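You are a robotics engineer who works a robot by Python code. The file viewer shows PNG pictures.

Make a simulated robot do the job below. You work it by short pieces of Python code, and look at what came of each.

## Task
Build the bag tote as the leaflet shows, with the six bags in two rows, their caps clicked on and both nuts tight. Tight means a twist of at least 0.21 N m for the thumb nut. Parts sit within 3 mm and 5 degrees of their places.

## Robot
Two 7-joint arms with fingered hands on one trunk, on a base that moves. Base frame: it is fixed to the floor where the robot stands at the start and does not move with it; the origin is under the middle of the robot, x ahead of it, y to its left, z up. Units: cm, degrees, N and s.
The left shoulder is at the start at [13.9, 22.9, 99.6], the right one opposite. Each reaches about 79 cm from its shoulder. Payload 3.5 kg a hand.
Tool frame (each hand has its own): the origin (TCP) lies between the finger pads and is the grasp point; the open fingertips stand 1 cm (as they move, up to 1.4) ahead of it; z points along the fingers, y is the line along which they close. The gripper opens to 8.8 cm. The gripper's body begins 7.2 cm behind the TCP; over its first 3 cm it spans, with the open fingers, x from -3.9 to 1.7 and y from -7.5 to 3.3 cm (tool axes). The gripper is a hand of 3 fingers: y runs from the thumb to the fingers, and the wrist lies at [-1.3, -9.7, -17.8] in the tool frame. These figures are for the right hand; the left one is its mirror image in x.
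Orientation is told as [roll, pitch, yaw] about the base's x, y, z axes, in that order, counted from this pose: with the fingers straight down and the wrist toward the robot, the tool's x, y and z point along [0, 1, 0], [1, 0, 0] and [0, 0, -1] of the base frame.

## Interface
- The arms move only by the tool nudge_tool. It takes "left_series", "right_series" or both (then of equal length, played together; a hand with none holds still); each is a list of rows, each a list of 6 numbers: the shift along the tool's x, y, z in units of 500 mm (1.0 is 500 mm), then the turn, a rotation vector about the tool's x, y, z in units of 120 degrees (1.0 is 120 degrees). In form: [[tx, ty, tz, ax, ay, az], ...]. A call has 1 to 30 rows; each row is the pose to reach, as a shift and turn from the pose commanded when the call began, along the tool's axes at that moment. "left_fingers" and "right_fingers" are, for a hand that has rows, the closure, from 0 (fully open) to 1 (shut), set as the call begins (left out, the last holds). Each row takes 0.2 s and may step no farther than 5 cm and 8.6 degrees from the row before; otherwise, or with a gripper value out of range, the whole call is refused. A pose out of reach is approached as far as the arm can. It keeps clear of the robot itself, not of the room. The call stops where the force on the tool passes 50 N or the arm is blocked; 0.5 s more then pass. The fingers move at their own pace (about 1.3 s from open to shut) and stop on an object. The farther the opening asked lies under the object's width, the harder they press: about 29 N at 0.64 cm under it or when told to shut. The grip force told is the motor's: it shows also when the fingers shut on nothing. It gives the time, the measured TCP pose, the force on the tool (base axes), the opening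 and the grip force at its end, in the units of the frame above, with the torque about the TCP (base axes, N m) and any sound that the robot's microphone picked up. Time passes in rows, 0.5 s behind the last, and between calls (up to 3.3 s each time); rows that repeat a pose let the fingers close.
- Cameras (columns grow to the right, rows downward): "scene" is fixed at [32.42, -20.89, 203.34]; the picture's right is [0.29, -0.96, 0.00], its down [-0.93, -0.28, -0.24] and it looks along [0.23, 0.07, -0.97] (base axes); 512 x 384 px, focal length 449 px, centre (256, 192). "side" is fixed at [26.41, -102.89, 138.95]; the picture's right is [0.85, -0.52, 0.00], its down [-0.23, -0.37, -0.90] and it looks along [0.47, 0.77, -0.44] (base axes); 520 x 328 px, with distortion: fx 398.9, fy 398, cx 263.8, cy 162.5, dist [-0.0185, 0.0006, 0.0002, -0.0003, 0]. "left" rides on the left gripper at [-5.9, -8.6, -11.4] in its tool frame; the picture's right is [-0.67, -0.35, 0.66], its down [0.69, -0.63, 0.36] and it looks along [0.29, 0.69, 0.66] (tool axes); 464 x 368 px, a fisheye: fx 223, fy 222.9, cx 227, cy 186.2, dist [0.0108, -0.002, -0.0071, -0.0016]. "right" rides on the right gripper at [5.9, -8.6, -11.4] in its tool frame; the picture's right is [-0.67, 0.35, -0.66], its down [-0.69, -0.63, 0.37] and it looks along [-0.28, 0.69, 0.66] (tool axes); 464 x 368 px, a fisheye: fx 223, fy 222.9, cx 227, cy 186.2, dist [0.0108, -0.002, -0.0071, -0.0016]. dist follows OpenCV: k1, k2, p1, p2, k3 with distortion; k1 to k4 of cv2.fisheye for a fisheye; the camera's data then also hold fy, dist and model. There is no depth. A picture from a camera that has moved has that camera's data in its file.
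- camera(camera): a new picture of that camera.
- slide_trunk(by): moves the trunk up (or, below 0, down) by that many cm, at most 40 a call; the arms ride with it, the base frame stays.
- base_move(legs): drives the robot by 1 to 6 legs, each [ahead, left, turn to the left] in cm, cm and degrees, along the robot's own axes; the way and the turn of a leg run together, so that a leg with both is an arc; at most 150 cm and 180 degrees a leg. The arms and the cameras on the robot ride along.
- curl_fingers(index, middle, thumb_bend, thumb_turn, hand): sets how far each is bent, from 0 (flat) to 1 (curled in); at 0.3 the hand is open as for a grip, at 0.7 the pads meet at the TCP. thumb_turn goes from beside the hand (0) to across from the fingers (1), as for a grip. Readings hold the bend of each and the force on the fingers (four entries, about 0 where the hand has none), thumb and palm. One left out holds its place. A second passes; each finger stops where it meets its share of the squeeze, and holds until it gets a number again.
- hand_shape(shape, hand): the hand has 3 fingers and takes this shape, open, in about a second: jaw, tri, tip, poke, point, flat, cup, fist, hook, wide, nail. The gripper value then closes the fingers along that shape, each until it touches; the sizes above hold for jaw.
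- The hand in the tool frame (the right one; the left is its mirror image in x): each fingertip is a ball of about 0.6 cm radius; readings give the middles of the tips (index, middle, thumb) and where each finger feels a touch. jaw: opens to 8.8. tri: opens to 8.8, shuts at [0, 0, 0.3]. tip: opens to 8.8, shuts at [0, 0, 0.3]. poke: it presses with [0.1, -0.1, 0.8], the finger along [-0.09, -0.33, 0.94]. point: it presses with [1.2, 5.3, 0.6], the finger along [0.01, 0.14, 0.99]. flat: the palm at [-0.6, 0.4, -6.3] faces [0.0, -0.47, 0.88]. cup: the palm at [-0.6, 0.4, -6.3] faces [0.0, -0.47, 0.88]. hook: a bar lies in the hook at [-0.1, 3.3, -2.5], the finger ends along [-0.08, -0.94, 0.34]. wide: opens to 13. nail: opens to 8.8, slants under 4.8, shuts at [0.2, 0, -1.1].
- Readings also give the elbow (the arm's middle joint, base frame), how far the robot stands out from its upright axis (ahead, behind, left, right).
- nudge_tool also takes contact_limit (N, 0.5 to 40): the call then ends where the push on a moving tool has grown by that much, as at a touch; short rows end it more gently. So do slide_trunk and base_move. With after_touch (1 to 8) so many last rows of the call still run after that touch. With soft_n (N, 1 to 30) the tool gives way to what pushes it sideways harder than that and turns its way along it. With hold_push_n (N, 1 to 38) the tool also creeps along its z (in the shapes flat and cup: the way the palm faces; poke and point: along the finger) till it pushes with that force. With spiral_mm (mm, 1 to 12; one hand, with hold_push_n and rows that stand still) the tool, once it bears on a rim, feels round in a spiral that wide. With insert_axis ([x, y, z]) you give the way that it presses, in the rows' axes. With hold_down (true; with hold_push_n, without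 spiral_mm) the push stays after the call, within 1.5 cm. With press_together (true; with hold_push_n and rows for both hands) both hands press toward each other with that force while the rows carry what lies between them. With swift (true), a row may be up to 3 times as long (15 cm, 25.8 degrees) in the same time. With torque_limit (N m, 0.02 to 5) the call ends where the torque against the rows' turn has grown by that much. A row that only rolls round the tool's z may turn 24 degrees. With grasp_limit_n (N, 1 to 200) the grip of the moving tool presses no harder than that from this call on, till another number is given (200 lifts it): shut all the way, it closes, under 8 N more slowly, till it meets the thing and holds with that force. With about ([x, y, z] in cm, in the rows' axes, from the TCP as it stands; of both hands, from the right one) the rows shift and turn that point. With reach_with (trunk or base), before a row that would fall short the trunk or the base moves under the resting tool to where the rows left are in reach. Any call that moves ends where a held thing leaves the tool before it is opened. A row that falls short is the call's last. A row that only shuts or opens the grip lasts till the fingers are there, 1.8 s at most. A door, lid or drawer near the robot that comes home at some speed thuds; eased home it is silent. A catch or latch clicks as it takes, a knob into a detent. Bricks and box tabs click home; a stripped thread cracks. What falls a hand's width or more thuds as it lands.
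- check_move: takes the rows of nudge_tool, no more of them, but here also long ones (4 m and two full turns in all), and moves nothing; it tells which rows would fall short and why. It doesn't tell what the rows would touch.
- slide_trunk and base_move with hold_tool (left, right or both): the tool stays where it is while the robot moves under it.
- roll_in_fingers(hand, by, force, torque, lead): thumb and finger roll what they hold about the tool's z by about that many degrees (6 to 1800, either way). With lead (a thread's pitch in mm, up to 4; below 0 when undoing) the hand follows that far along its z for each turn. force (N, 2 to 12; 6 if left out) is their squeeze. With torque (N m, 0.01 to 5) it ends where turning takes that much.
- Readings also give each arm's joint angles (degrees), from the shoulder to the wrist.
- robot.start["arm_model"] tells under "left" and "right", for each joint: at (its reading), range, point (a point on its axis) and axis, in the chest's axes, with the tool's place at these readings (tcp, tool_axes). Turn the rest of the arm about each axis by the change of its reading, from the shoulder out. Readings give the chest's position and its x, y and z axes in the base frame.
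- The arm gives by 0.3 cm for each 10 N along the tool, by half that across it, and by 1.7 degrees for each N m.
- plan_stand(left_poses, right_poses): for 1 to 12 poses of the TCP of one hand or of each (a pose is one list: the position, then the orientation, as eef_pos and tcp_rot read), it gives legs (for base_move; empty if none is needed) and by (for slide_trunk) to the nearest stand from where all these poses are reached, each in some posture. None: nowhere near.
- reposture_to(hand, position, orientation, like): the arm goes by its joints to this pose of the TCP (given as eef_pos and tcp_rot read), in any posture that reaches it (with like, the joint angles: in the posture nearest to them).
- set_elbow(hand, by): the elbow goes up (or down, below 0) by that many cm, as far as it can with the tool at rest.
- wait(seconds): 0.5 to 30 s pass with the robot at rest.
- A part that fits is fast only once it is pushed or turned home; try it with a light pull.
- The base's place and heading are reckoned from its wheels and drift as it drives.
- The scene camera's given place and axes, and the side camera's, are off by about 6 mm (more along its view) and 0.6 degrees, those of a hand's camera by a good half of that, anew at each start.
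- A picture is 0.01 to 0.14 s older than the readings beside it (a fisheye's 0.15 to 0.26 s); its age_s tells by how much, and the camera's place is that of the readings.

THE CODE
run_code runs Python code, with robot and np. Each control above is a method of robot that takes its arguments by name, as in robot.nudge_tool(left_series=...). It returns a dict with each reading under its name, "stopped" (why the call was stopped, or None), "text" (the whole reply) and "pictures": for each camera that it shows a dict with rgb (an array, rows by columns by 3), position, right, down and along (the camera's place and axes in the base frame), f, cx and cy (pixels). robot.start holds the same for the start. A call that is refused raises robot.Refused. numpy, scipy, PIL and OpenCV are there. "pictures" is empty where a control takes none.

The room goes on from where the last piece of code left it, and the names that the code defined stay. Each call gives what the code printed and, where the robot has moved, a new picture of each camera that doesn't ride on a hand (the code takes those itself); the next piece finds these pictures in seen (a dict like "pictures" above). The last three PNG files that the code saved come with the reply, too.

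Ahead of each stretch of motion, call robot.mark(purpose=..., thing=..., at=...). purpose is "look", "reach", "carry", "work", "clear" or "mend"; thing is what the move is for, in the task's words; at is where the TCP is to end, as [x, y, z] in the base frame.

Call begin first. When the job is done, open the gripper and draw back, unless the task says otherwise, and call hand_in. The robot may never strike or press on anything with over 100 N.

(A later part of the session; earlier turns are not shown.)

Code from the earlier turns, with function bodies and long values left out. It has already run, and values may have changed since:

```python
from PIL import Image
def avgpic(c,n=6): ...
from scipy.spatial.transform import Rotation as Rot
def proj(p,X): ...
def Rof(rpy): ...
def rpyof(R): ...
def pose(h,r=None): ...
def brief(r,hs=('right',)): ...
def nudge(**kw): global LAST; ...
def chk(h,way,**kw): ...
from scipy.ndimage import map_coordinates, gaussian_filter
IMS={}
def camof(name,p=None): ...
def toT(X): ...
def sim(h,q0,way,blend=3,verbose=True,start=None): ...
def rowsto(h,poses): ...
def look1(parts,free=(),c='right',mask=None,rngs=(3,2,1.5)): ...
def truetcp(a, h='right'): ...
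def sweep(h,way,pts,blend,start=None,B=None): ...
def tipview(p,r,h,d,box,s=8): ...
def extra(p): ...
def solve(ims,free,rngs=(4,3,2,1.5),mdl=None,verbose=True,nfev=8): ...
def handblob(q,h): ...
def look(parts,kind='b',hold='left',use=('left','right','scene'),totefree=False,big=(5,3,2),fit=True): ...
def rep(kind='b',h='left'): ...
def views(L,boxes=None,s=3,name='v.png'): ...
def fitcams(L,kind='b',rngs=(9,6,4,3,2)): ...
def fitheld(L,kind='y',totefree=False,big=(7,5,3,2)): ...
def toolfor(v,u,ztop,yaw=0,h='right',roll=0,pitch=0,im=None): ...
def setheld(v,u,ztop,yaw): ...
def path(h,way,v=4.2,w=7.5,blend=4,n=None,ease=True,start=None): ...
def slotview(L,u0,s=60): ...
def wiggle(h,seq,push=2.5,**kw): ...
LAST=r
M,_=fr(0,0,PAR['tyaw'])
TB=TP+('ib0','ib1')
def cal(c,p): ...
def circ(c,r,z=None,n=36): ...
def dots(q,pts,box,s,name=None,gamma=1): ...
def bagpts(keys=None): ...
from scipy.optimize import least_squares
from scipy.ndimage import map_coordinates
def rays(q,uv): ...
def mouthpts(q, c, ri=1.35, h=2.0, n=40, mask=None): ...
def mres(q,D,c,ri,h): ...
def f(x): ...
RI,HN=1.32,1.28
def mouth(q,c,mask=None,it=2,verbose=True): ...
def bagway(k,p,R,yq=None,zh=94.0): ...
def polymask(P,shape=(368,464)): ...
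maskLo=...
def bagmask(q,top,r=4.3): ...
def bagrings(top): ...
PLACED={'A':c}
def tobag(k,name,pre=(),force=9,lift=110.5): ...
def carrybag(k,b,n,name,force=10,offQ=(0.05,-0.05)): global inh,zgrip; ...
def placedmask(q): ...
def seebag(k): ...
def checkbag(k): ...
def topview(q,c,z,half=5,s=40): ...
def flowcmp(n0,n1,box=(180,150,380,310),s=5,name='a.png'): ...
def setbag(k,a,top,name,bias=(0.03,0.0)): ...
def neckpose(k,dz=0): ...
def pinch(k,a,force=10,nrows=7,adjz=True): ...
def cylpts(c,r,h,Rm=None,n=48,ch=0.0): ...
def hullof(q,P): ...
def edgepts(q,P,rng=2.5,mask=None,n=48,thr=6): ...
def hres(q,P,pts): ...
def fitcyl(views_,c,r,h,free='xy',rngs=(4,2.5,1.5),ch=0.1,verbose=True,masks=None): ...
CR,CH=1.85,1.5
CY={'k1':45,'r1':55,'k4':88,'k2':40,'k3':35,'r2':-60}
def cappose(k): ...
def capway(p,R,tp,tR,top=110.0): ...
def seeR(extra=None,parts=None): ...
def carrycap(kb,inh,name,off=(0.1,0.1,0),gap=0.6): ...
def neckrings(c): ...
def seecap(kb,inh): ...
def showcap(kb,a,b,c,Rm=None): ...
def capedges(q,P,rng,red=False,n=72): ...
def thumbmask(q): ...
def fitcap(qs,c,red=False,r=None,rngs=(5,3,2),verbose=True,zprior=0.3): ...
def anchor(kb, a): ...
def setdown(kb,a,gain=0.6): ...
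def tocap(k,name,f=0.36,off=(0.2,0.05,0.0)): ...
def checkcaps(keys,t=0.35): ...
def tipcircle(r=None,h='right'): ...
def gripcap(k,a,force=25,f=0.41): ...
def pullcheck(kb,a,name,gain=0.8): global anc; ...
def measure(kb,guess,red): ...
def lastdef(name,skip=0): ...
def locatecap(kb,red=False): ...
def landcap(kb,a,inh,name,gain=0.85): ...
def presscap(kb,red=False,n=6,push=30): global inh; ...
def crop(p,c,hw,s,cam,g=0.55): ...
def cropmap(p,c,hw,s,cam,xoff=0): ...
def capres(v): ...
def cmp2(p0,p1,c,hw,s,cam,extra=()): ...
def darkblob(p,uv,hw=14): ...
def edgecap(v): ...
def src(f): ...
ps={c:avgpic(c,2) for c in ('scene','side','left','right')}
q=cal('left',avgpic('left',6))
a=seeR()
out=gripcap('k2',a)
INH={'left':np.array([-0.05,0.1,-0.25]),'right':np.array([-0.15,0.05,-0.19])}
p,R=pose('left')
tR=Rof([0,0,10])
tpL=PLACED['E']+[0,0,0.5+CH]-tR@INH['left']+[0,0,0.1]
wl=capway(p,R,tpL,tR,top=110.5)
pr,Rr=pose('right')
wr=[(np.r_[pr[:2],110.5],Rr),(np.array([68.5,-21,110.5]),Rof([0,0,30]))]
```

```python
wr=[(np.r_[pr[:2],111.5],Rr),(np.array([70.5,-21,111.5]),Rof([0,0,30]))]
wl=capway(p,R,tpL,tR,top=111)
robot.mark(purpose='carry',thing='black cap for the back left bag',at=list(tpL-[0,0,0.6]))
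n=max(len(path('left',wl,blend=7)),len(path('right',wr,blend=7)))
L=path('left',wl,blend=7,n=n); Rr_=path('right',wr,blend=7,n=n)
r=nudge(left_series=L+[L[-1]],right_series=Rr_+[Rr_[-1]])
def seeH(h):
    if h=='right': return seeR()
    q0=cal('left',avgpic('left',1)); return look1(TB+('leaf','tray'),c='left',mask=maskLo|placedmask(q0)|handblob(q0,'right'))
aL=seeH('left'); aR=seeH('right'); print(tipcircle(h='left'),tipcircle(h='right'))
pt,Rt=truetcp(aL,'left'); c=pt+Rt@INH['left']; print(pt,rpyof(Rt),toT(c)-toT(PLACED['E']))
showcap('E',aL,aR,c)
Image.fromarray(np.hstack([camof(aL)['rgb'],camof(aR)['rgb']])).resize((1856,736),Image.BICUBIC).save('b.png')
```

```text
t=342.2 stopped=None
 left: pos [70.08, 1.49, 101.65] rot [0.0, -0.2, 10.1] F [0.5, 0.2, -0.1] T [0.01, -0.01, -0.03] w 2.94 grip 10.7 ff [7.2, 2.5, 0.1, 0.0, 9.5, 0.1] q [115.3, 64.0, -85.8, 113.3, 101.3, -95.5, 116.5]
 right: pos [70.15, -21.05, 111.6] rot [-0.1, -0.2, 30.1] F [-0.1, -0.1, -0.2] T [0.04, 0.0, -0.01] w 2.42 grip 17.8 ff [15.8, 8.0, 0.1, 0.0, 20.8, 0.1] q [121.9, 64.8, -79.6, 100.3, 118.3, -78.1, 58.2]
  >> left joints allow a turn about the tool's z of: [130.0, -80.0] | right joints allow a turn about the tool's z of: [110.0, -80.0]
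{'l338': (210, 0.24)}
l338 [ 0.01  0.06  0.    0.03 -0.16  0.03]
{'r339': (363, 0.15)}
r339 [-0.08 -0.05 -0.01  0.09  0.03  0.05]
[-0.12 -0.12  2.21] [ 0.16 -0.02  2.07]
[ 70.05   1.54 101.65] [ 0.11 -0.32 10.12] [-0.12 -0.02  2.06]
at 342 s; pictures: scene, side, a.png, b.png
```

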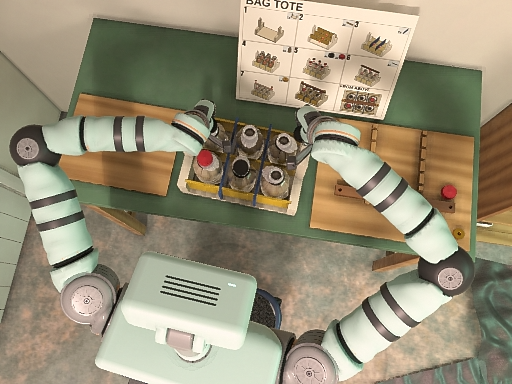

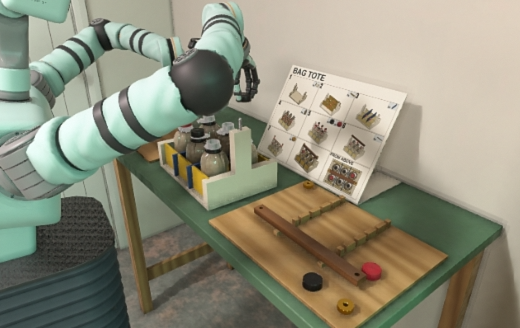

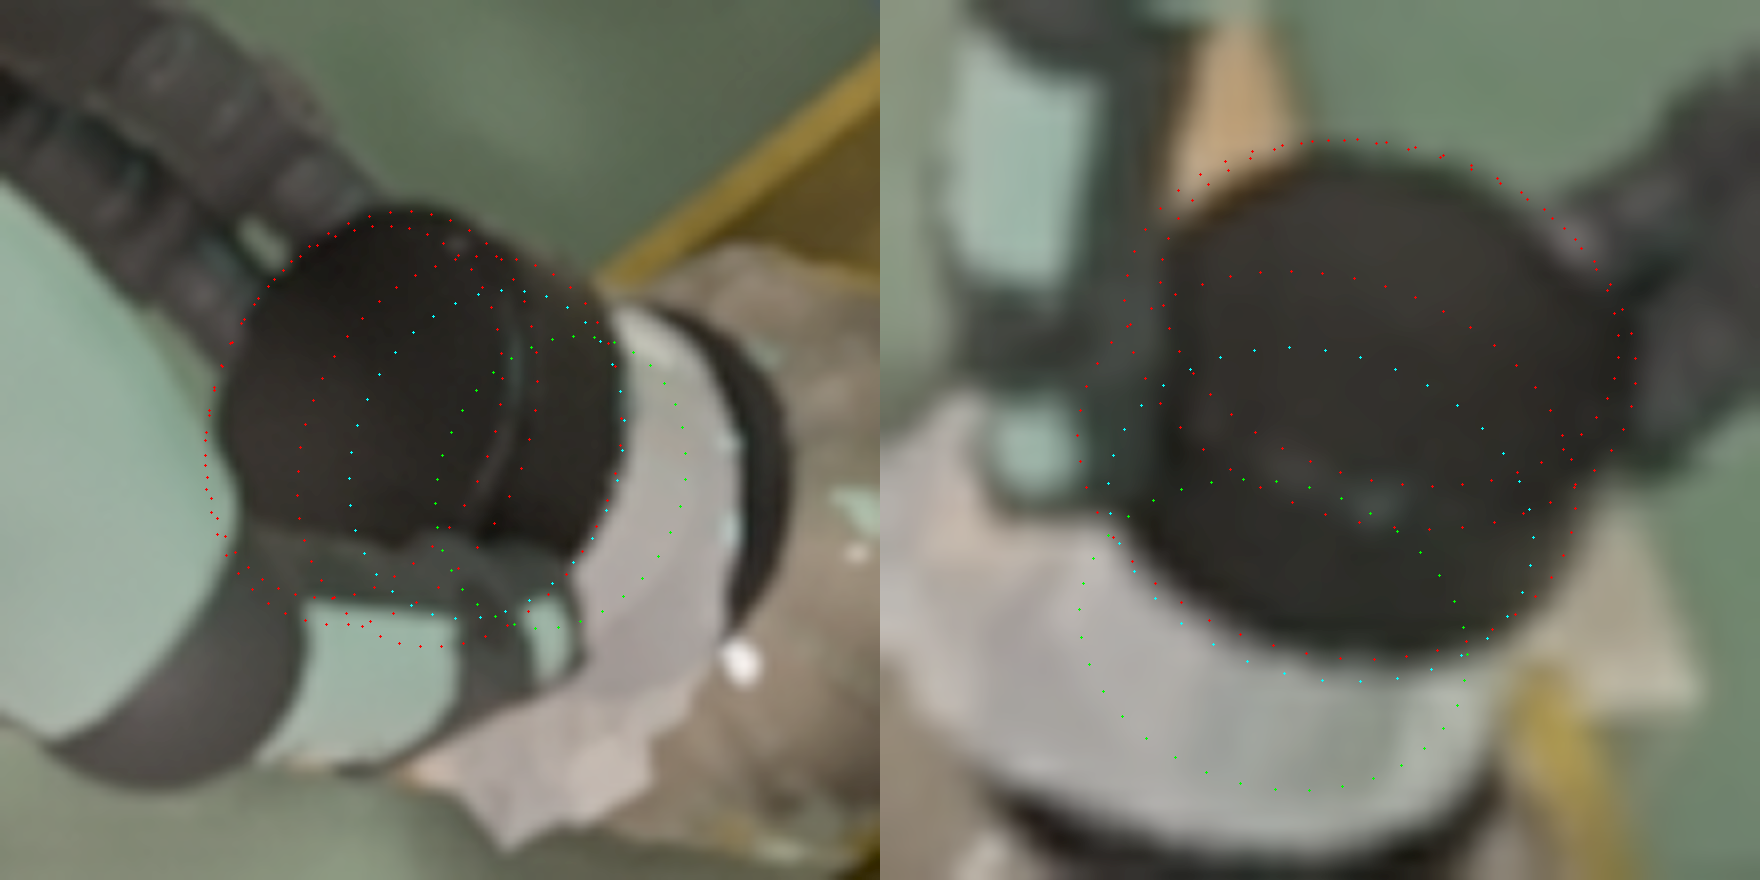

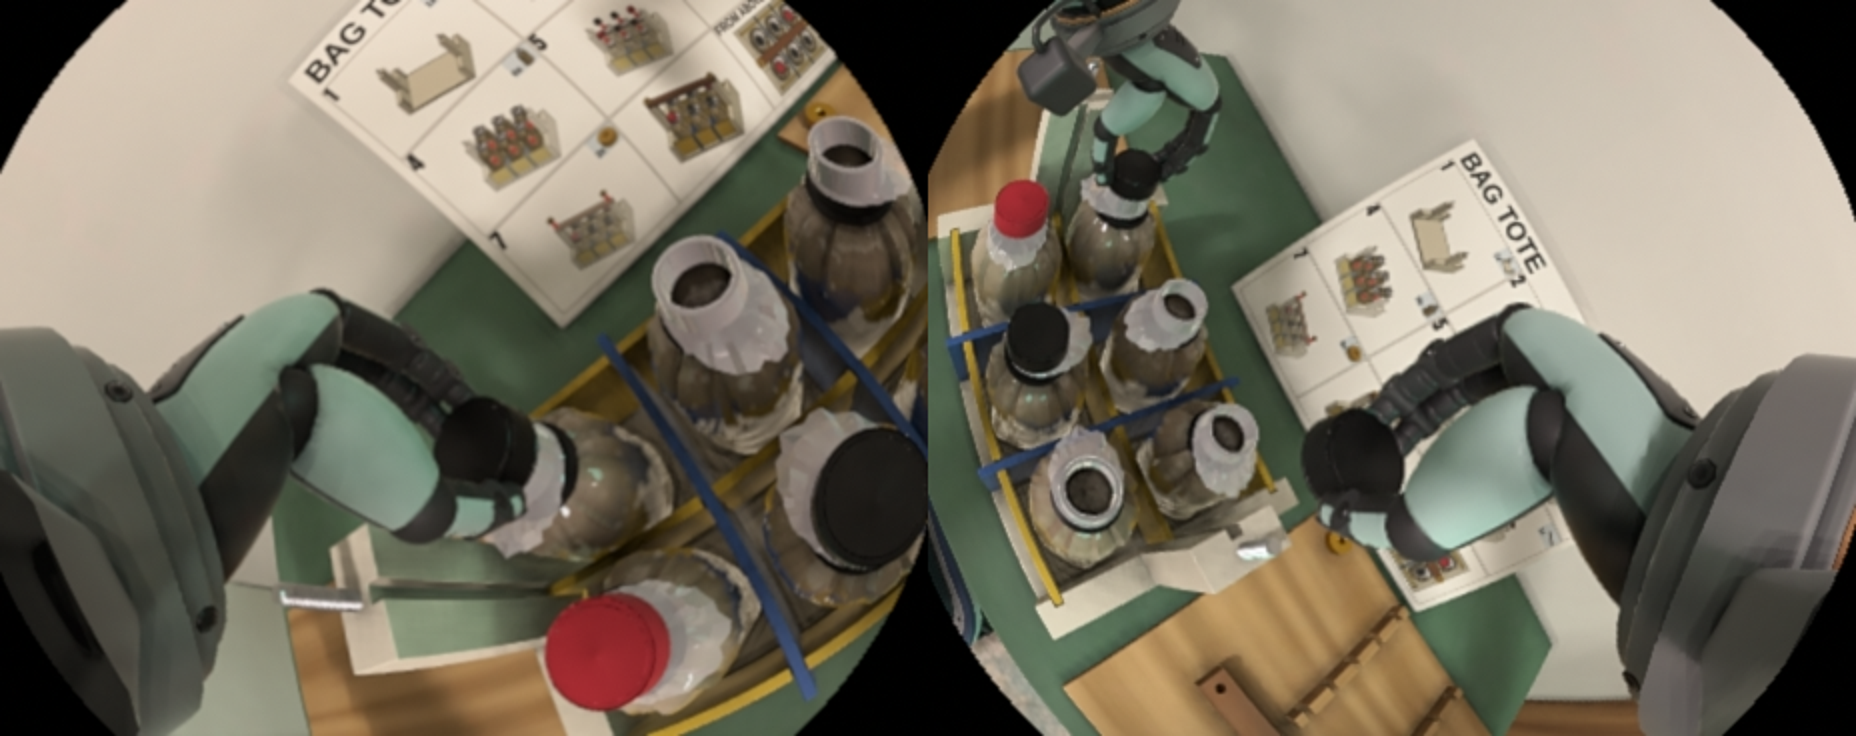

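```python
print(LAST['right_fingertips'],LAST.get('right_touch'),LAST['left_fingertips'],LAST.get('left_touch'))
def thumbmask(q):
    P=[(194,238),(236,234),(240,215),(262,195),(300,185),(330,260),(250,290),(190,262)]
    pl,_=pose('left'); pr,_=pose('right')
    if np.linalg.norm(q['position']-pl)<np.linalg.norm(q['position']-pr): P=[(262,240),(222,238),(214,215),(195,195),(160,185),(130,260),(205,290),(268,266)]
    return polymask(P)
qs=[camof(aL),camof(aR)]
c2,pts=fitcap(qs,c,r=1.82,rngs=(4,3,2),zprior=0.2); print('rel neck',toT(c2)-toT(PLACED['E']),'in tool',Rt.T@(c2-pt))
showcap('E',aL,aR,c2)
ptr,Rtr=truetcp(aR); cr=ptr+Rtr@np.array([0.1,0,-0.19])
im1=dots(camof(aR),[cylpts(cr,CR,CH,ch=0.2)],(175,185,265,275),9,gamma=0.5)
sd_=cal('side',avgpic('side',6)); u0,v0=proj(sd_,cr)[0].astype(int); im2=dots(sd_,[cylpts(cr,CR,CH,ch=0.2)],(u0-15,v0-15,u0+15,v0+15),27,gamma=0.6)
Image.fromarray(np.hstack([im1,im2])).save('b.png')
```

```text
[[0.38, 2.04, 0.33], [-1.02, 1.68, 0.29], [0.29, -2.08, 0.15]] [[0.42, 1.83, 0.32], [-0.71, 1.48, 0.21], [0.24, -1.77, 0.19]] [[-0.55, 2.05, 0.31], [0.86, 1.86, 0.36], [-0.03, -2.33, 0.26]] [[-0.5, 1.69, 0.31], [0.61, 1.61, 0.21], [0.05, -1.94, 0.18]]
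cap [  3.71   9.39 101.99] [17, 47] 0.1
rel neck [-0.14 -0.22  2.15] in tool [-0.25  0.06 -0.34]
at 342 s; pictures: a.png, b.png
```

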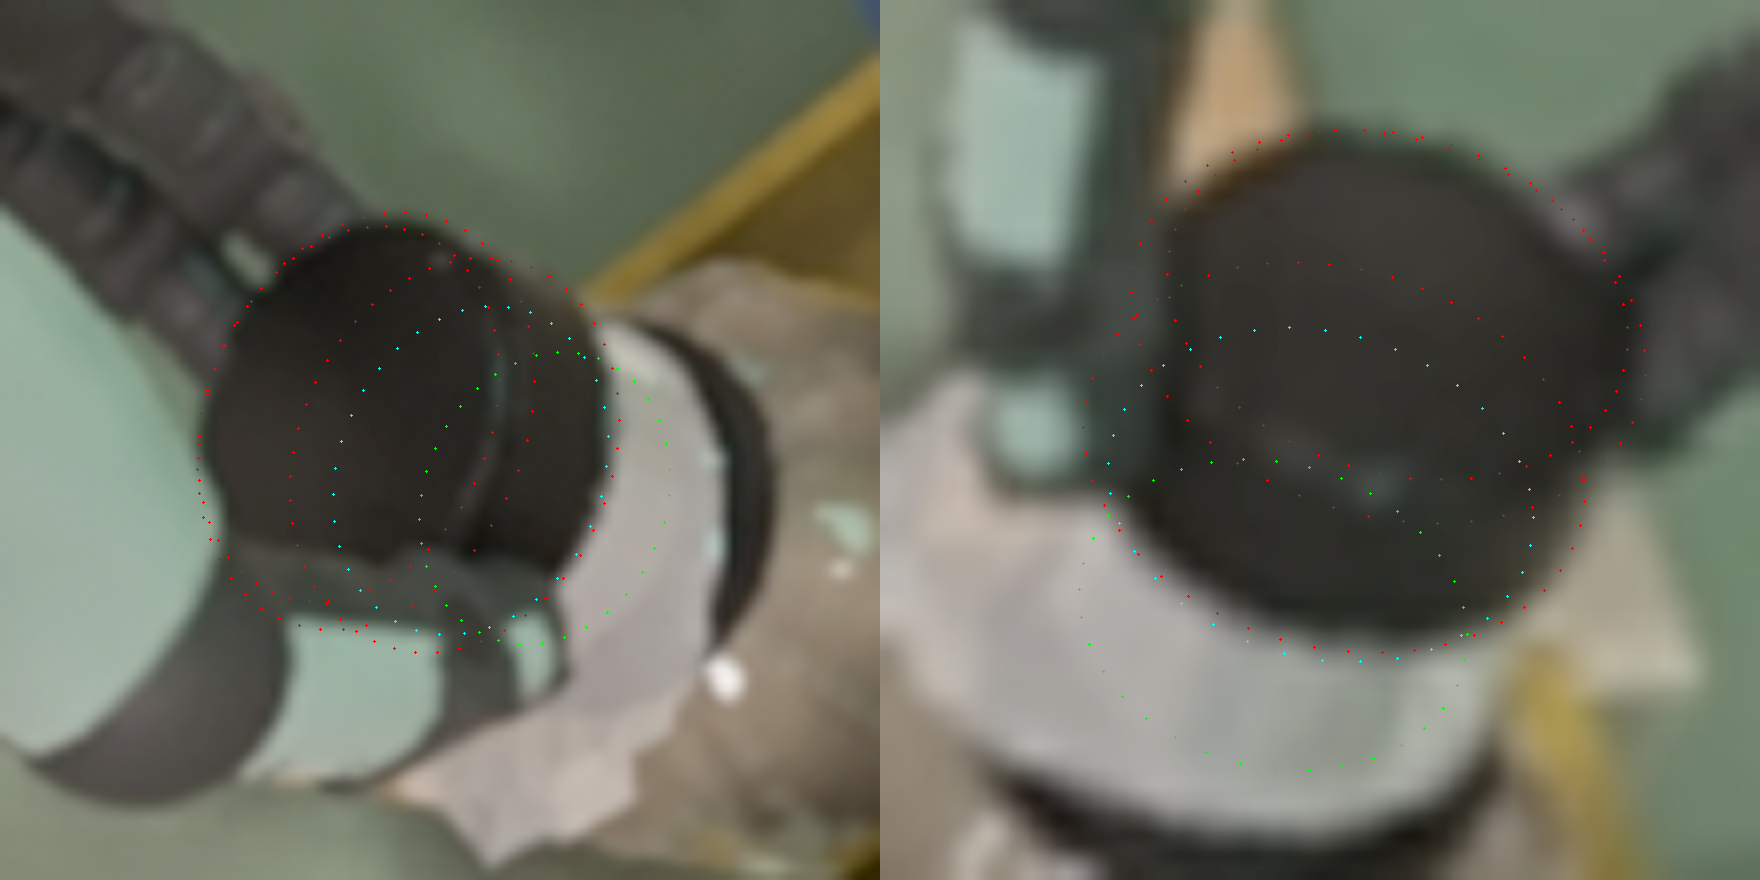

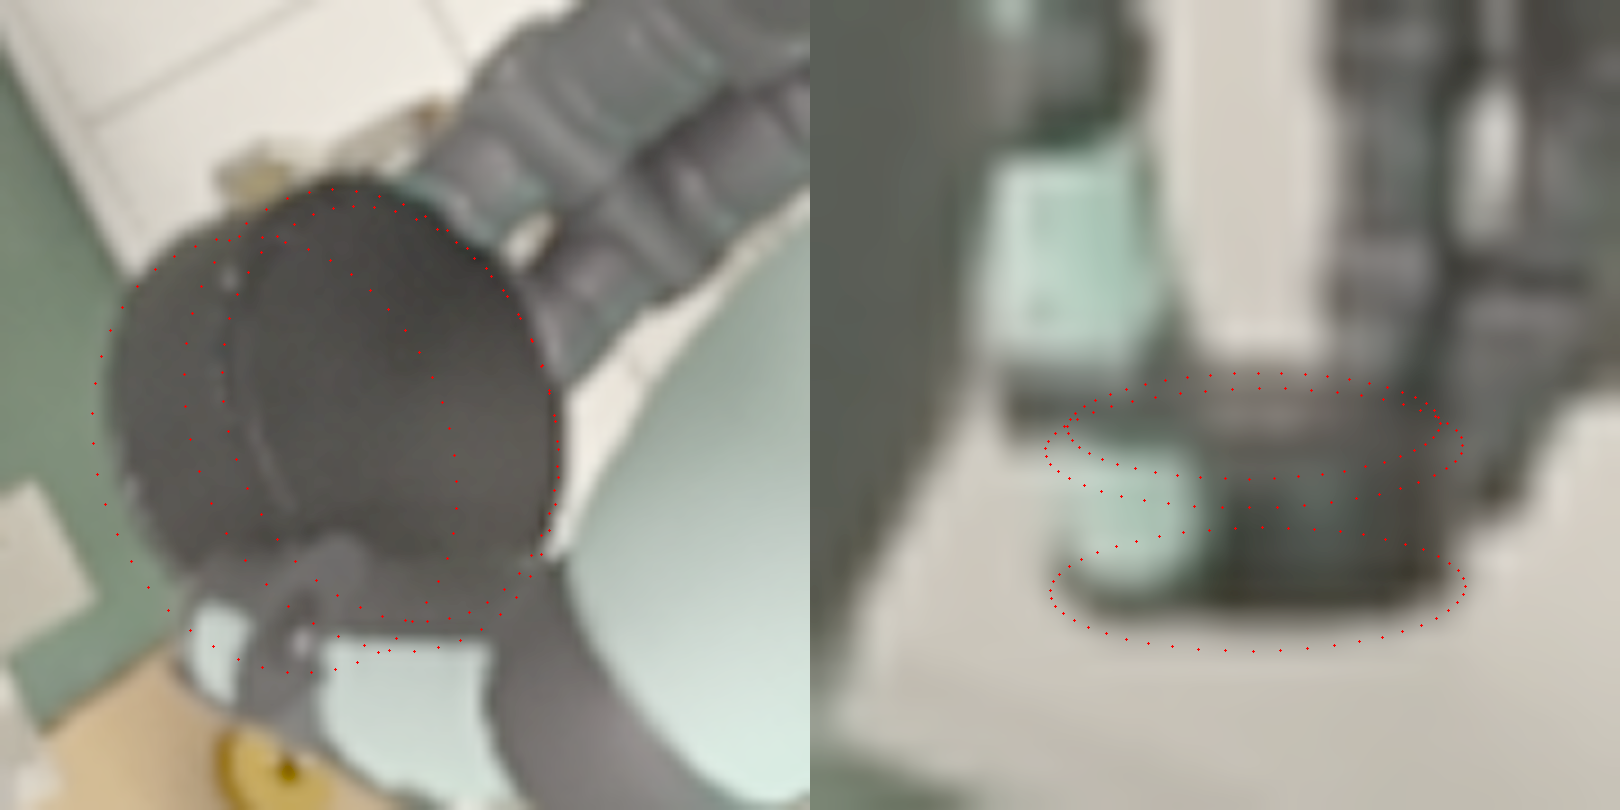

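```python
p,R=pose('left'); pt,Rt=truetcp(aL,'left')
d=M@np.array([0.12,0.17,0]); tR=Rof([0,0,rpyof(Rt)[2]])@Rt.T@R; tp=p+d*0.85
robot.mark(purpose='work',thing='black cap on the back left bag',at=list(tp-[0,0,0.6]))
L=rowsto('left',[(tp-[0,0,x],tR) for x in np.arange(0.0,1.3,0.15)])
r=nudge(left_series=L,right_series=[[0.0]*6]*len(L),contact_limit=4,grasp_limit_n=7)
print(r['right_fingertips'],r.get('right_touch'),r['left_fingertips'],r.get('left_touch'),tipcircle(h='left'),tipcircle(h='right'))
aL=seeH('left'); aR=seeH('right'); pt,Rt=truetcp(aL,'left'); c=pt+Rt@np.array([-0.2,0.08,-0.3])
c2,pts=fitcap([camof(aL),camof(aR)],c,r=1.82,rngs=(4,3,2),zprior=0.1); print('tcp',pt,rpyof(Rt),'rel neck',toT(c2)-toT(PLACED['E']),'in tool',Rt.T@(c2-pt))
showcap('E',aL,aR,c2)
```

```text
t=344.4 stopped=stopped in row 8 (left hand): the force on the tool changed by as much as was asked; the commanded pose now lies on the row's line, as far along as the tool got
 left: pos [70.35, 1.68, 100.93] rot [-0.1, -0.1, 10.0] F [0.2, 0.9, 2.1] T [-0.03, 0.03, -0.02] w 2.97 grip 6.8 ff [5.1, 1.6, 0.1, 0.0, 6.2, 0.0] q [114.4, 63.9, -85.9, 113.2, 100.1, -94.8, 116.3]
 right: pos [70.14, -21.05, 111.6] rot [-0.1, -0.2, 30.1] F [0.1, 0.9, 0.0] T [0.01, -0.01, 0.03] w 2.85 grip 5.5 ff [4.3, 2.0, 0.0, 0.0, 5.0, 0.0] q [121.9, 64.8, -79.6, 100.3, 118.3, -78.1, 58.2]
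  >> left joints allow a turn about the tool's z of: [130.0, -80.0] | right joints allow a turn about the tool's z of: [110.0, -80.0] | stopped in row 8 (left hand): the force on the tool changed by as much as was asked; the commanded pose now lies on the row's line, as far along as the tool got
[[0.49, 2.1, 0.36], [-0.9, 1.87, 0.31], [0.01, -2.34, 0.4]] [[0.46, 1.74, 0.32], [-0.64, 1.6, 0.31], [0.05, -1.85, 0.18]] [[-0.55, 2.05, 0.31], [0.86, 1.86, 0.36], [-0.01, -2.3, 0.32]] [[-0.52, 1.56, 0.36], [0.56, 1.59, 0.26], [-0.05, -1.87, 0.43]] [-0.12 -0.11  2.2 ] [ 0.14 -0.11  2.24]
{'l340': (214, 0.24)}
l340 [ 0.06  0.   -0.2   0.04 -0.09 -0.03]
{'r341': (359, 0.14)}
r341 [-0.08 -0.04  0.02  0.08  0.02  0.05]
cap [  3.95   9.59 101.38] [15, 43] 0.14
tcp [ 70.22   1.57 101.04] [-0.08 -0.2  10.03] rel neck [ 0.1  -0.02  1.54] in tool [-0.07  0.15 -0.34]
at 344 s; pictures: scene, side, a.png
```

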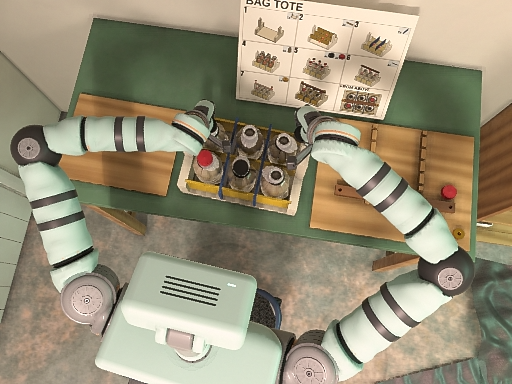

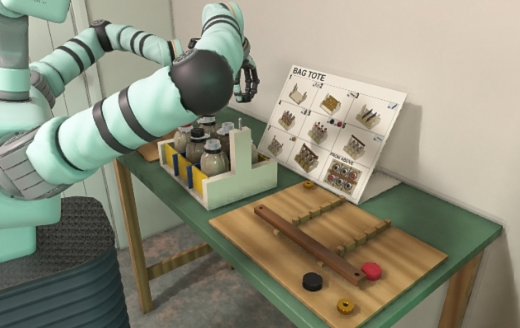

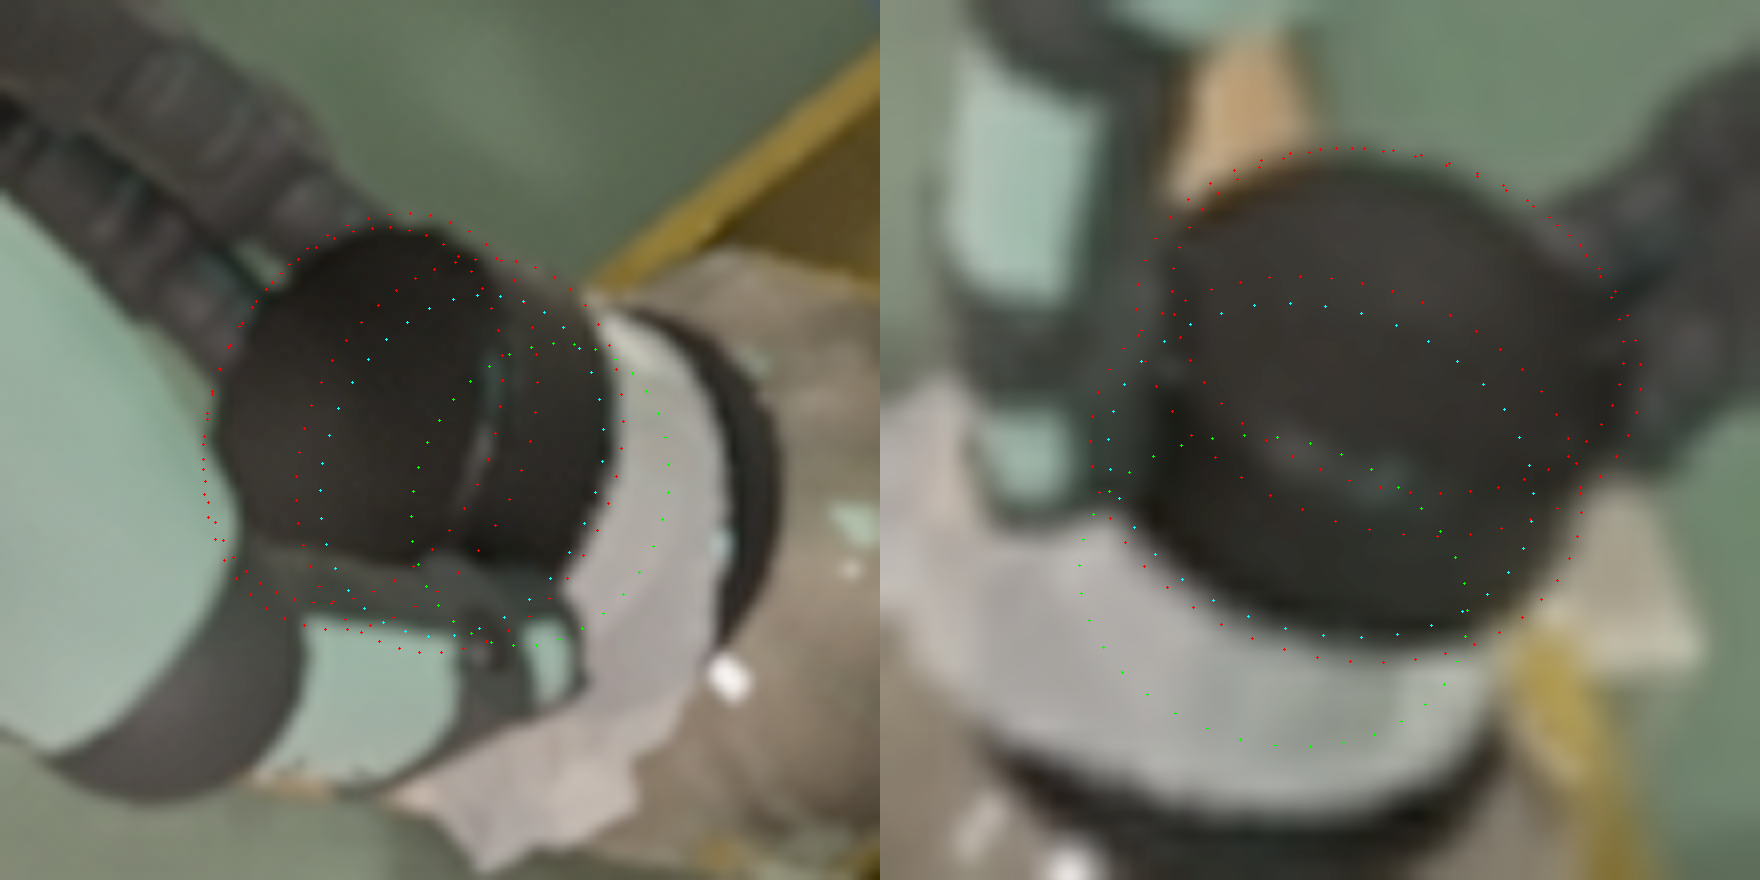

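```python
def hq(a,n=10):
    q=dict(camof(a)); q['rgb']=avgpic(IMS[a]['c'],n)['rgb']; return q
qL=hq(aL); qR=hq(aR)
qL0=camof('l338'); qR0=camof('r339')
def zoom(q,c,hw,s,pts=[],gamma=0.45,gain=1.0):
    u0,v0=proj(q,c)[0].astype(int); u0=int(np.clip(u0,hw,q['rgb'].shape[1]-hw)); v0=int(np.clip(v0,hw,q['rgb'].shape[0]-hw))
    qq=dict(q); qq['rgb']=np.clip(q['rgb'].astype(float)*gain,0,255).astype(np.uint8)
    return dots(qq,pts,(u0-hw,v0-hw,u0+hw,v0+hw),s,gamma=gamma)
cE=PLACED['E']+[0,0,0.6]
Image.fromarray(np.hstack([dots(qL0,[],(205,185,295,275),10,gamma=0.45),dots(qL,[],(205,185,295,275),10,gamma=0.45)])).save('a.png')
Image.fromarray(np.hstack([zoom(qR0,cE,25,18,gamma=0.6,gain=1.5),zoom(qR,cE,25,18,gamma=0.6,gain=1.5)])).save('b.png')
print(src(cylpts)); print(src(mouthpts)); print(RI,HN)
```

```text
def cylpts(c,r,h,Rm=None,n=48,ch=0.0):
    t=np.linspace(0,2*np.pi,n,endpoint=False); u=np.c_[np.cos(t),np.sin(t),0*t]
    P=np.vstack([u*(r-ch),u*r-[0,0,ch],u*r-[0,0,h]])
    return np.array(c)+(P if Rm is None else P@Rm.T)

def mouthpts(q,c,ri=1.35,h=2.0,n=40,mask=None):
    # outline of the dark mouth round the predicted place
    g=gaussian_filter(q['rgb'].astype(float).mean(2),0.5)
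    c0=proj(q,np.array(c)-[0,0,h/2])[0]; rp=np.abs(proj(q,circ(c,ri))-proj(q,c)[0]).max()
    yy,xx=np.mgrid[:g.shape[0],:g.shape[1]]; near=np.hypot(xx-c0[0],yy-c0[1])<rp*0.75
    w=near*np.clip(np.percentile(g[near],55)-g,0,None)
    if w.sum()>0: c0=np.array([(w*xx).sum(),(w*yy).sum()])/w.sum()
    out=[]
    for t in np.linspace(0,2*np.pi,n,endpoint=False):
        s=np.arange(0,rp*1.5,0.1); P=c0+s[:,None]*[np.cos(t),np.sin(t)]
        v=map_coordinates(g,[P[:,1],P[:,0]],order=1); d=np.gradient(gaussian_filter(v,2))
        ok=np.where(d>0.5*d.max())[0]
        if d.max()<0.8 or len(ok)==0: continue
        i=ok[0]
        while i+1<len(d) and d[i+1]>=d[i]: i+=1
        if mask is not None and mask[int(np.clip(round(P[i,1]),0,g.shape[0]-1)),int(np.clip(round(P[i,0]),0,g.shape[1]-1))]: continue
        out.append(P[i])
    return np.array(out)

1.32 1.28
at 344 s; pictures: a.png, b.png
```

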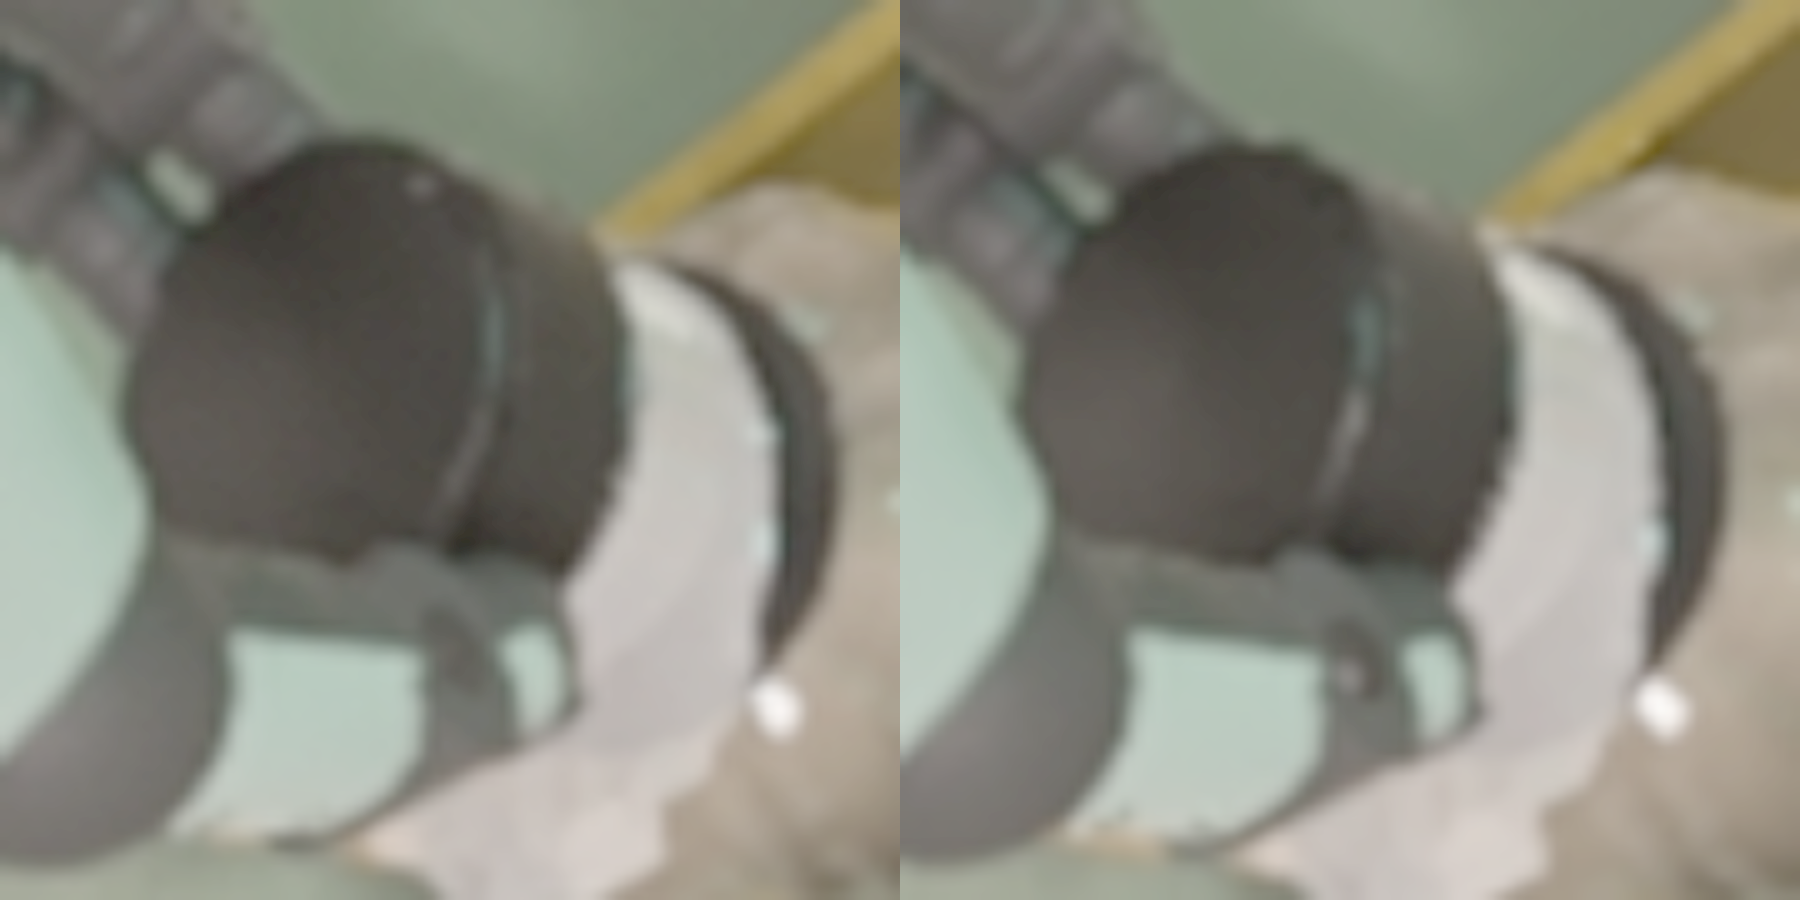

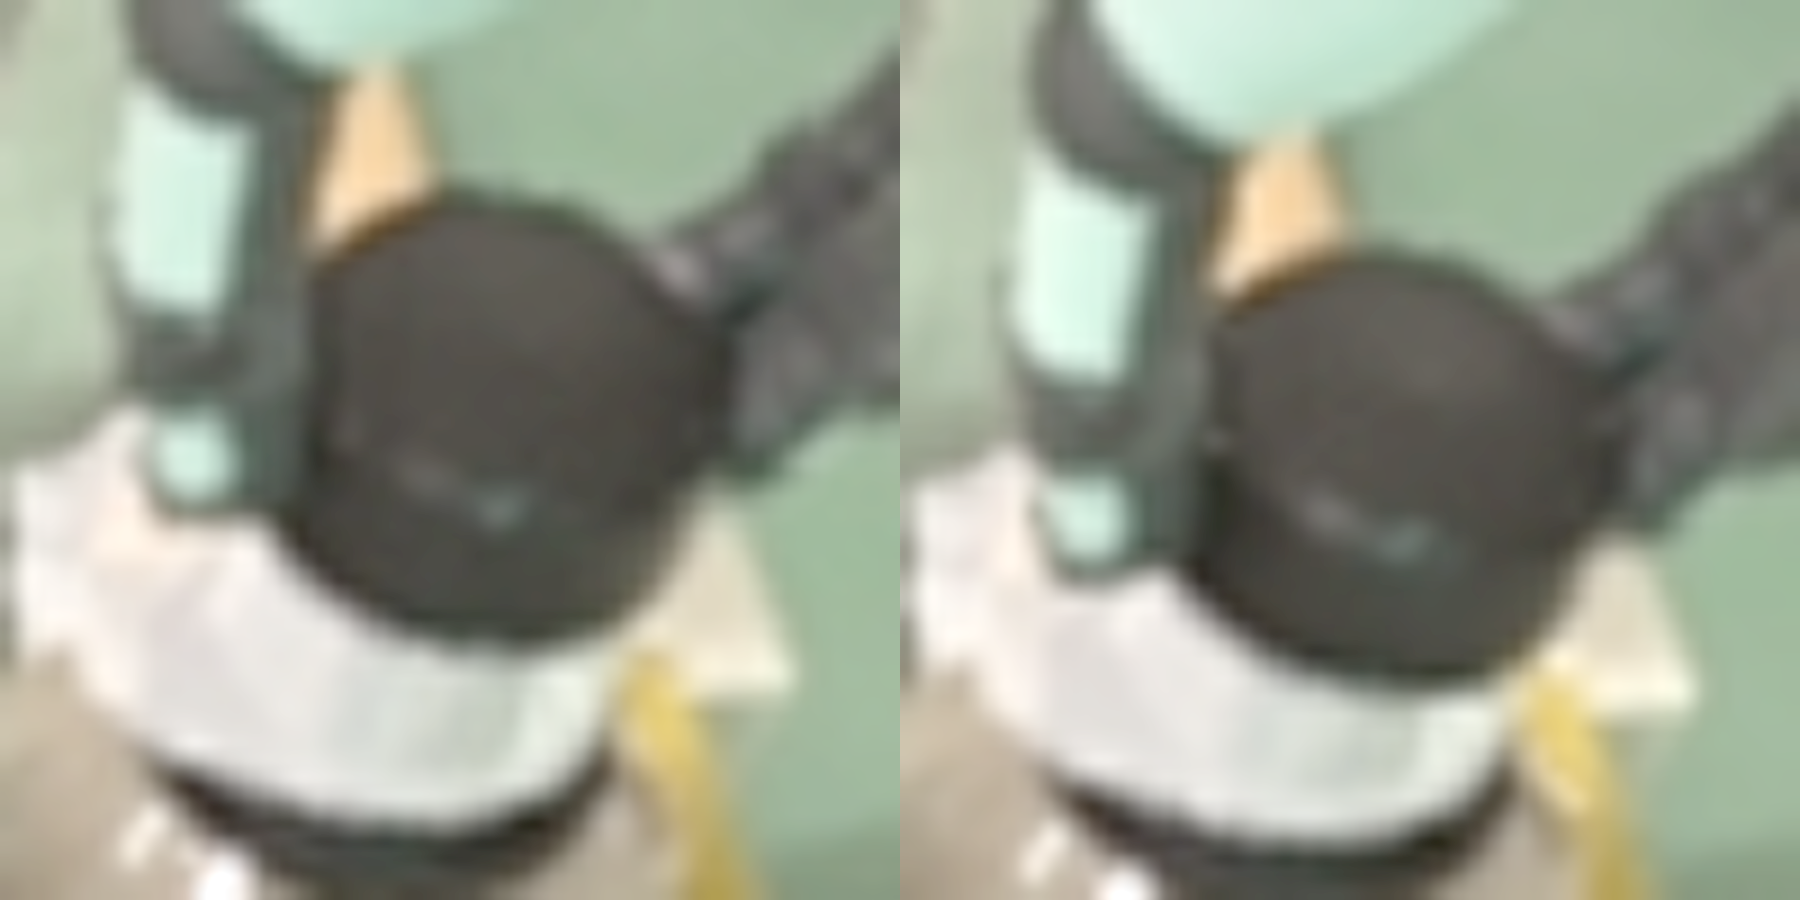

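```python
def ridge(q,ring,rng=3):
    # bright chamfer line near the predicted ring (near half only)
    g=gaussian_filter(q['rgb'].astype(float).mean(2),0.5); U=proj(q,ring); c=U.mean(0); out=[]
    dist=np.linalg.norm(ring-q['position'],axis=1); near=dist<np.percentile(dist,35)
    for i in np.where(near)[0]:
        t=U[(i+1)%len(U)]-U[i-1]; n=np.array([t[1],-t[0]]); n/=np.linalg.norm(n); d=np.arange(-rng,rng+.01,.1); Q=U[i]+d[:,None]*n
        f=lambda Q:map_coordinates(g,[Q[:,1],Q[:,0]],order=3,prefilter=False)
        v=f(Q)-0.5*(f(Q+2*n)+f(Q-2*n)); j=v.argmax()
        if v[j]>1.5 and 0<j<len(d)-1 and f(Q)[j]<70 and max(f(Q+2.5*n)[j],f(Q-2.5*n)[j])<45: out.append(Q[j])
    return np.array(out).reshape(-1,2)
def ringof(c,Rm,rh=1.68,zh=0.04,n=72):
    t=np.linspace(0,2*np.pi,n,endpoint=False); return c+np.c_[rh*np.cos(t),rh*np.sin(t),-zh+0*t]@Rm.T
def fittilt(qs,c,tilt=(0,0),prior=0.15,tprior=8,rh=1.68,red=False,fixz=None):
    x=np.r_[c,tilt].astype(float); x0=x.copy(); Rm=lambda x:Rot.from_rotvec(M@np.radians([x[3],x[4],0])).as_matrix()
    for rg in (3,2,1.5):
        S=[];H=[]
        for i,q in enumerate(qs):
            P=capedges(q,cylpts(x[:3],1.82,CH,Rm(x),ch=0.2),rg,red)
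            if i==0 and len(P): P=P[~thumbmask(q)[np.round(P[:,1]).astype(int),np.round(P[:,0]).astype(int)]]
            S.append(P); H.append(ridge(q,ringof(x[:3],Rm(x),rh),rg+0.5))
        def res(v):
            o=[hres(q,cylpts(v[:3],1.82,CH,Rm(v),ch=0.2),p) for q,p in zip(qs,S)]+[hres(q,ringof(v[:3],Rm(v),rh),p) for q,p in zip(qs,H) if len(p)]
            return np.concatenate(o+[(v[:3]-x0[:3])/[0.5,0.5,prior]*0.3,(v[3:]-x0[3:])/tprior*0.3])
        s=least_squares(res,x,loss='cauchy',f_scale=0.4,diff_step=1e-5,x_scale=[.1,.1,.1,2,2]); x=s.x
    print('n',[len(p) for p in S],[len(p) for p in H],'res',round(float(np.median(np.abs(s.fun))),2))
    return x,Rm(x),S,H
for nm,qs_,c_,t_ in (('before',[qL0,qR0],PLACED['E']+[-0.14,-0.2,2.1],(-3,0)),('after',[qL,qR],PLACED['E']+[0.1,0.05,1.5],(-6,0))):
    x,Rm_,S,H=fittilt(qs_,c_,t_); print(nm,'top',toT(x[:3])-toT(PLACED['E']),'bottom',toT(x[:3]-Rm_[:,2]*CH)-toT(PLACED['E']),'tilt about v,u',x[3:])
Image.fromarray(np.hstack([dots(qL,[cylpts(x[:3],1.82,CH,Rm_,ch=0.2),ringof(x[:3],Rm_),circ(PLACED['E'],1.6)],(205,185,295,275),10,gamma=0.45),zoom(qR,cE,25,18,[cylpts(x[:3],1.82,CH,Rm_,ch=0.2),ringof(x[:3],Rm_),circ(PLACED['E'],1.6)],gamma=0.6,gain=1.5)])).save('a.png')
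```

```text
n [16, 48] [18, 14] res 0.2
before top [-0.12 -0.2   2.14] bottom [-0.14 -0.22  0.64] tilt about v,u [-0.75  0.79]
n [15, 45] [14, 14] res 0.12
after top [ 0.12 -0.02  1.56] bottom [ 0.02 -0.07  0.07] tilt about v,u [-1.85  4.02]
at 344 s; pictures: a.png
```

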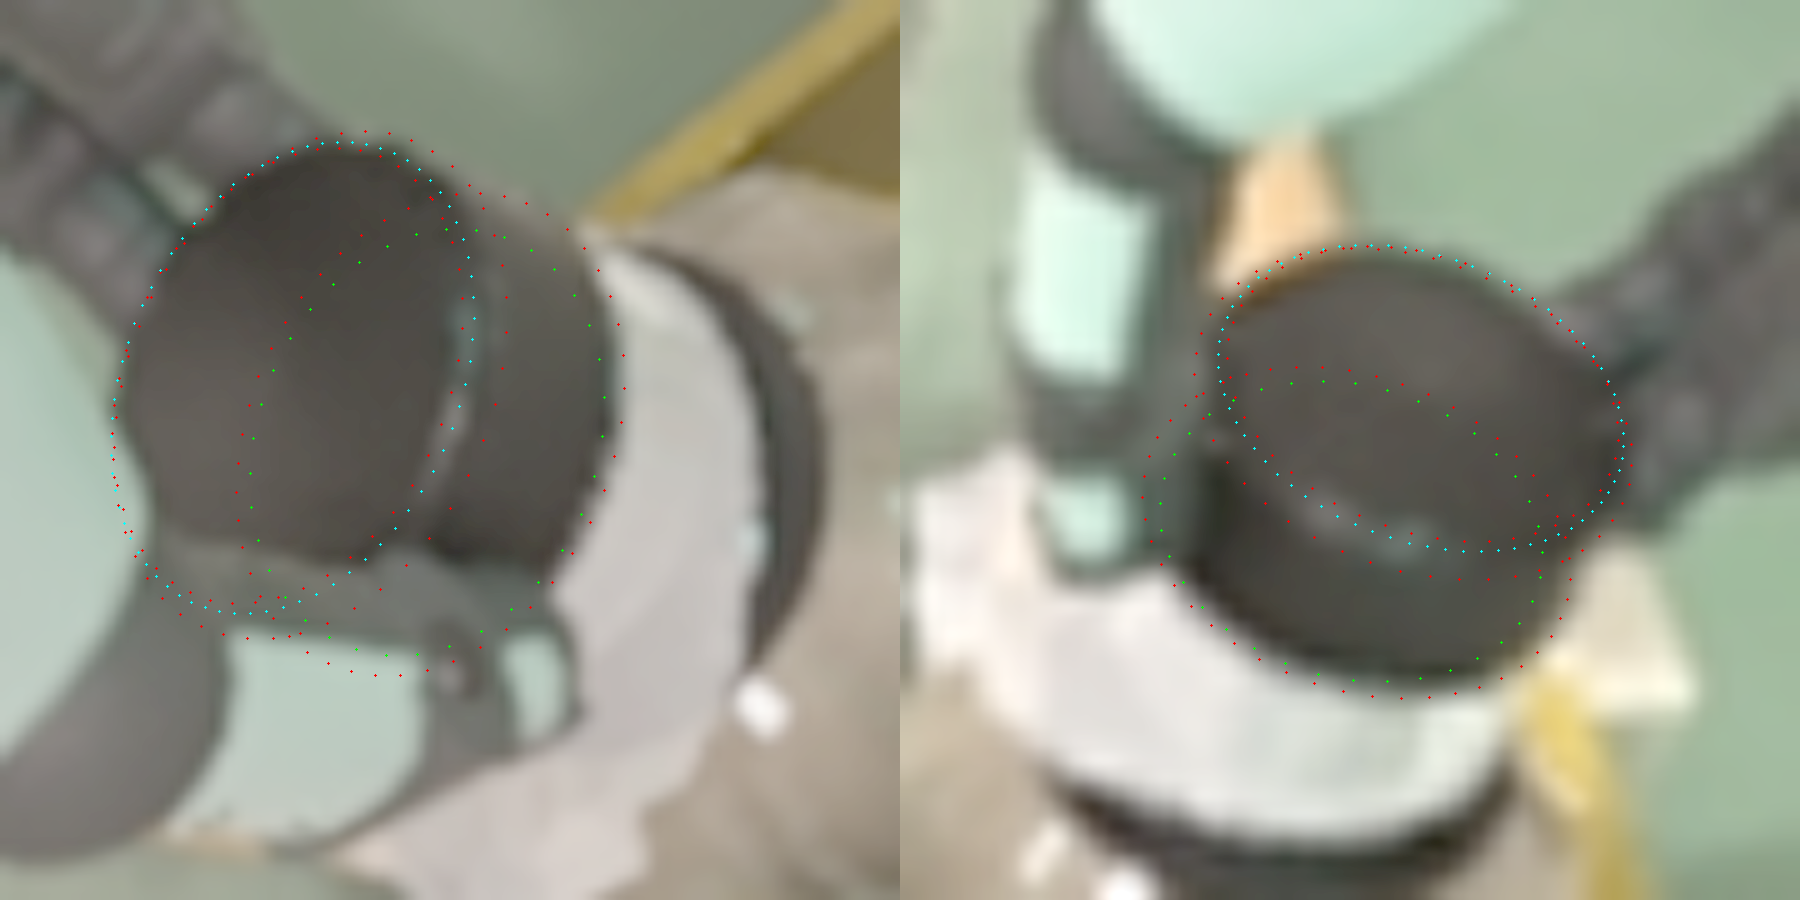

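```python
p,R=pose('left'); d=M@np.array([-0.14,-0.05,0])
robot.mark(purpose='work',thing='black cap on the back left bag',at=list(p+d-[0,0,1.0]))
rows=[(p+[0,0,0.1]+d*0.5,R),(p+[0,0,0.1]+d,R)]+[(p+d-[0,0,x],R) for x in np.arange(0.0,1.35,0.15)]
r=nudge(left_series=rowsto('left',rows),contact_limit=3)
print(r['left_fingertips'],r.get('left_touch'),tipcircle(h='left'),tipcircle(h='right'))
def capnow(h,k,inh=(0,0,-0.3),tilt=(0,0),red=False,name='a.png'):
    global aL,aR
    aL=seeH('left'); aR=seeH('right'); a,b=(aL,aR) if h=='left' else (aR,aL)
    pt,Rt=truetcp(a,h); qs=[hq(a,6),hq(b,6)]
    x,Rm_,S,H=fittilt(qs,pt+Rt@np.array(inh),tilt,red=red)
    print('tcp',toT(pt)-toT(PLACED[k]),rpyof(Rt),'top',toT(x[:3])-toT(PLACED[k]),'bottom',toT(x[:3]-Rm_[:,2]*CH)-toT(PLACED[k]),'tilt about v,u',x[3:],'in tool',Rt.T@(x[:3]-pt))
    P=[cylpts(x[:3],1.82,CH,Rm_,ch=0.2),ringof(x[:3],Rm_),circ(PLACED[k],1.6)]; cE=PLACED[k]+[0,0,0.3]
    Image.fromarray(np.hstack([zoom(qs[0],cE,50,9,P),zoom(qs[1],cE,25,18,P,gamma=0.6,gain=1.5)])).save(name)
    return x
x=capnow('left','E',(-0.1,0.1,-0.34),(-2,3))
```

```text
t=347.4 stopped=stopped in row 12 (left hand): the force on the tool changed by as much as was asked; the commanded pose now lies on the row's line, as far along as the tool got
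 left: pos [70.11, 1.54, 99.96] rot [0.0, 0.3, 10.1] F [1.1, 0.9, 2.3] T [-0.01, -0.09, 0.04] w 3.09 grip 7.1 ff [5.4, 1.9, 0.0, 0.0, 6.1, 0.1] q [113.3, 63.7, -86.2, 113.9, 98.9, -94.3, 117.1]
  >> left joints allow a turn about the tool's z of: [130.0, -80.0] | heard: snap | stopped in row 12 (left hand): the force on the tool changed by as much as was asked; the commanded pose now lies on the row's line, as far along as the tool got
[[-0.55, 2.05, 0.31], [0.86, 1.86, 0.36], [0.07, -2.28, 0.16]] [[-0.5, 1.7, 0.27], [0.67, 1.6, 0.25], [0.03, -1.95, 0.22]] [-0.12 -0.1   2.19] [ 0.23 -0.1   2.22]
{'l342': (204, 0.24)}
l342 [ 0.09  0.03 -0.04  0.   -0.12 -0.02]
{'r343': (353, 0.14)}
r343 [-0.08 -0.05  0.    0.09  0.01  0.04]
n [15, 41] [19, 16] res 0.19
tcp [-0.23 -0.02  0.1 ] [ 0.07  0.21 10.15] top [-0.14 -0.04  0.54] bottom [-0.05 -0.11 -0.96] tilt about v,u [-2.93 -3.5 ] in tool [-0.02  0.09 -0.43]
at 347 s; pictures: scene, side, a.png
```

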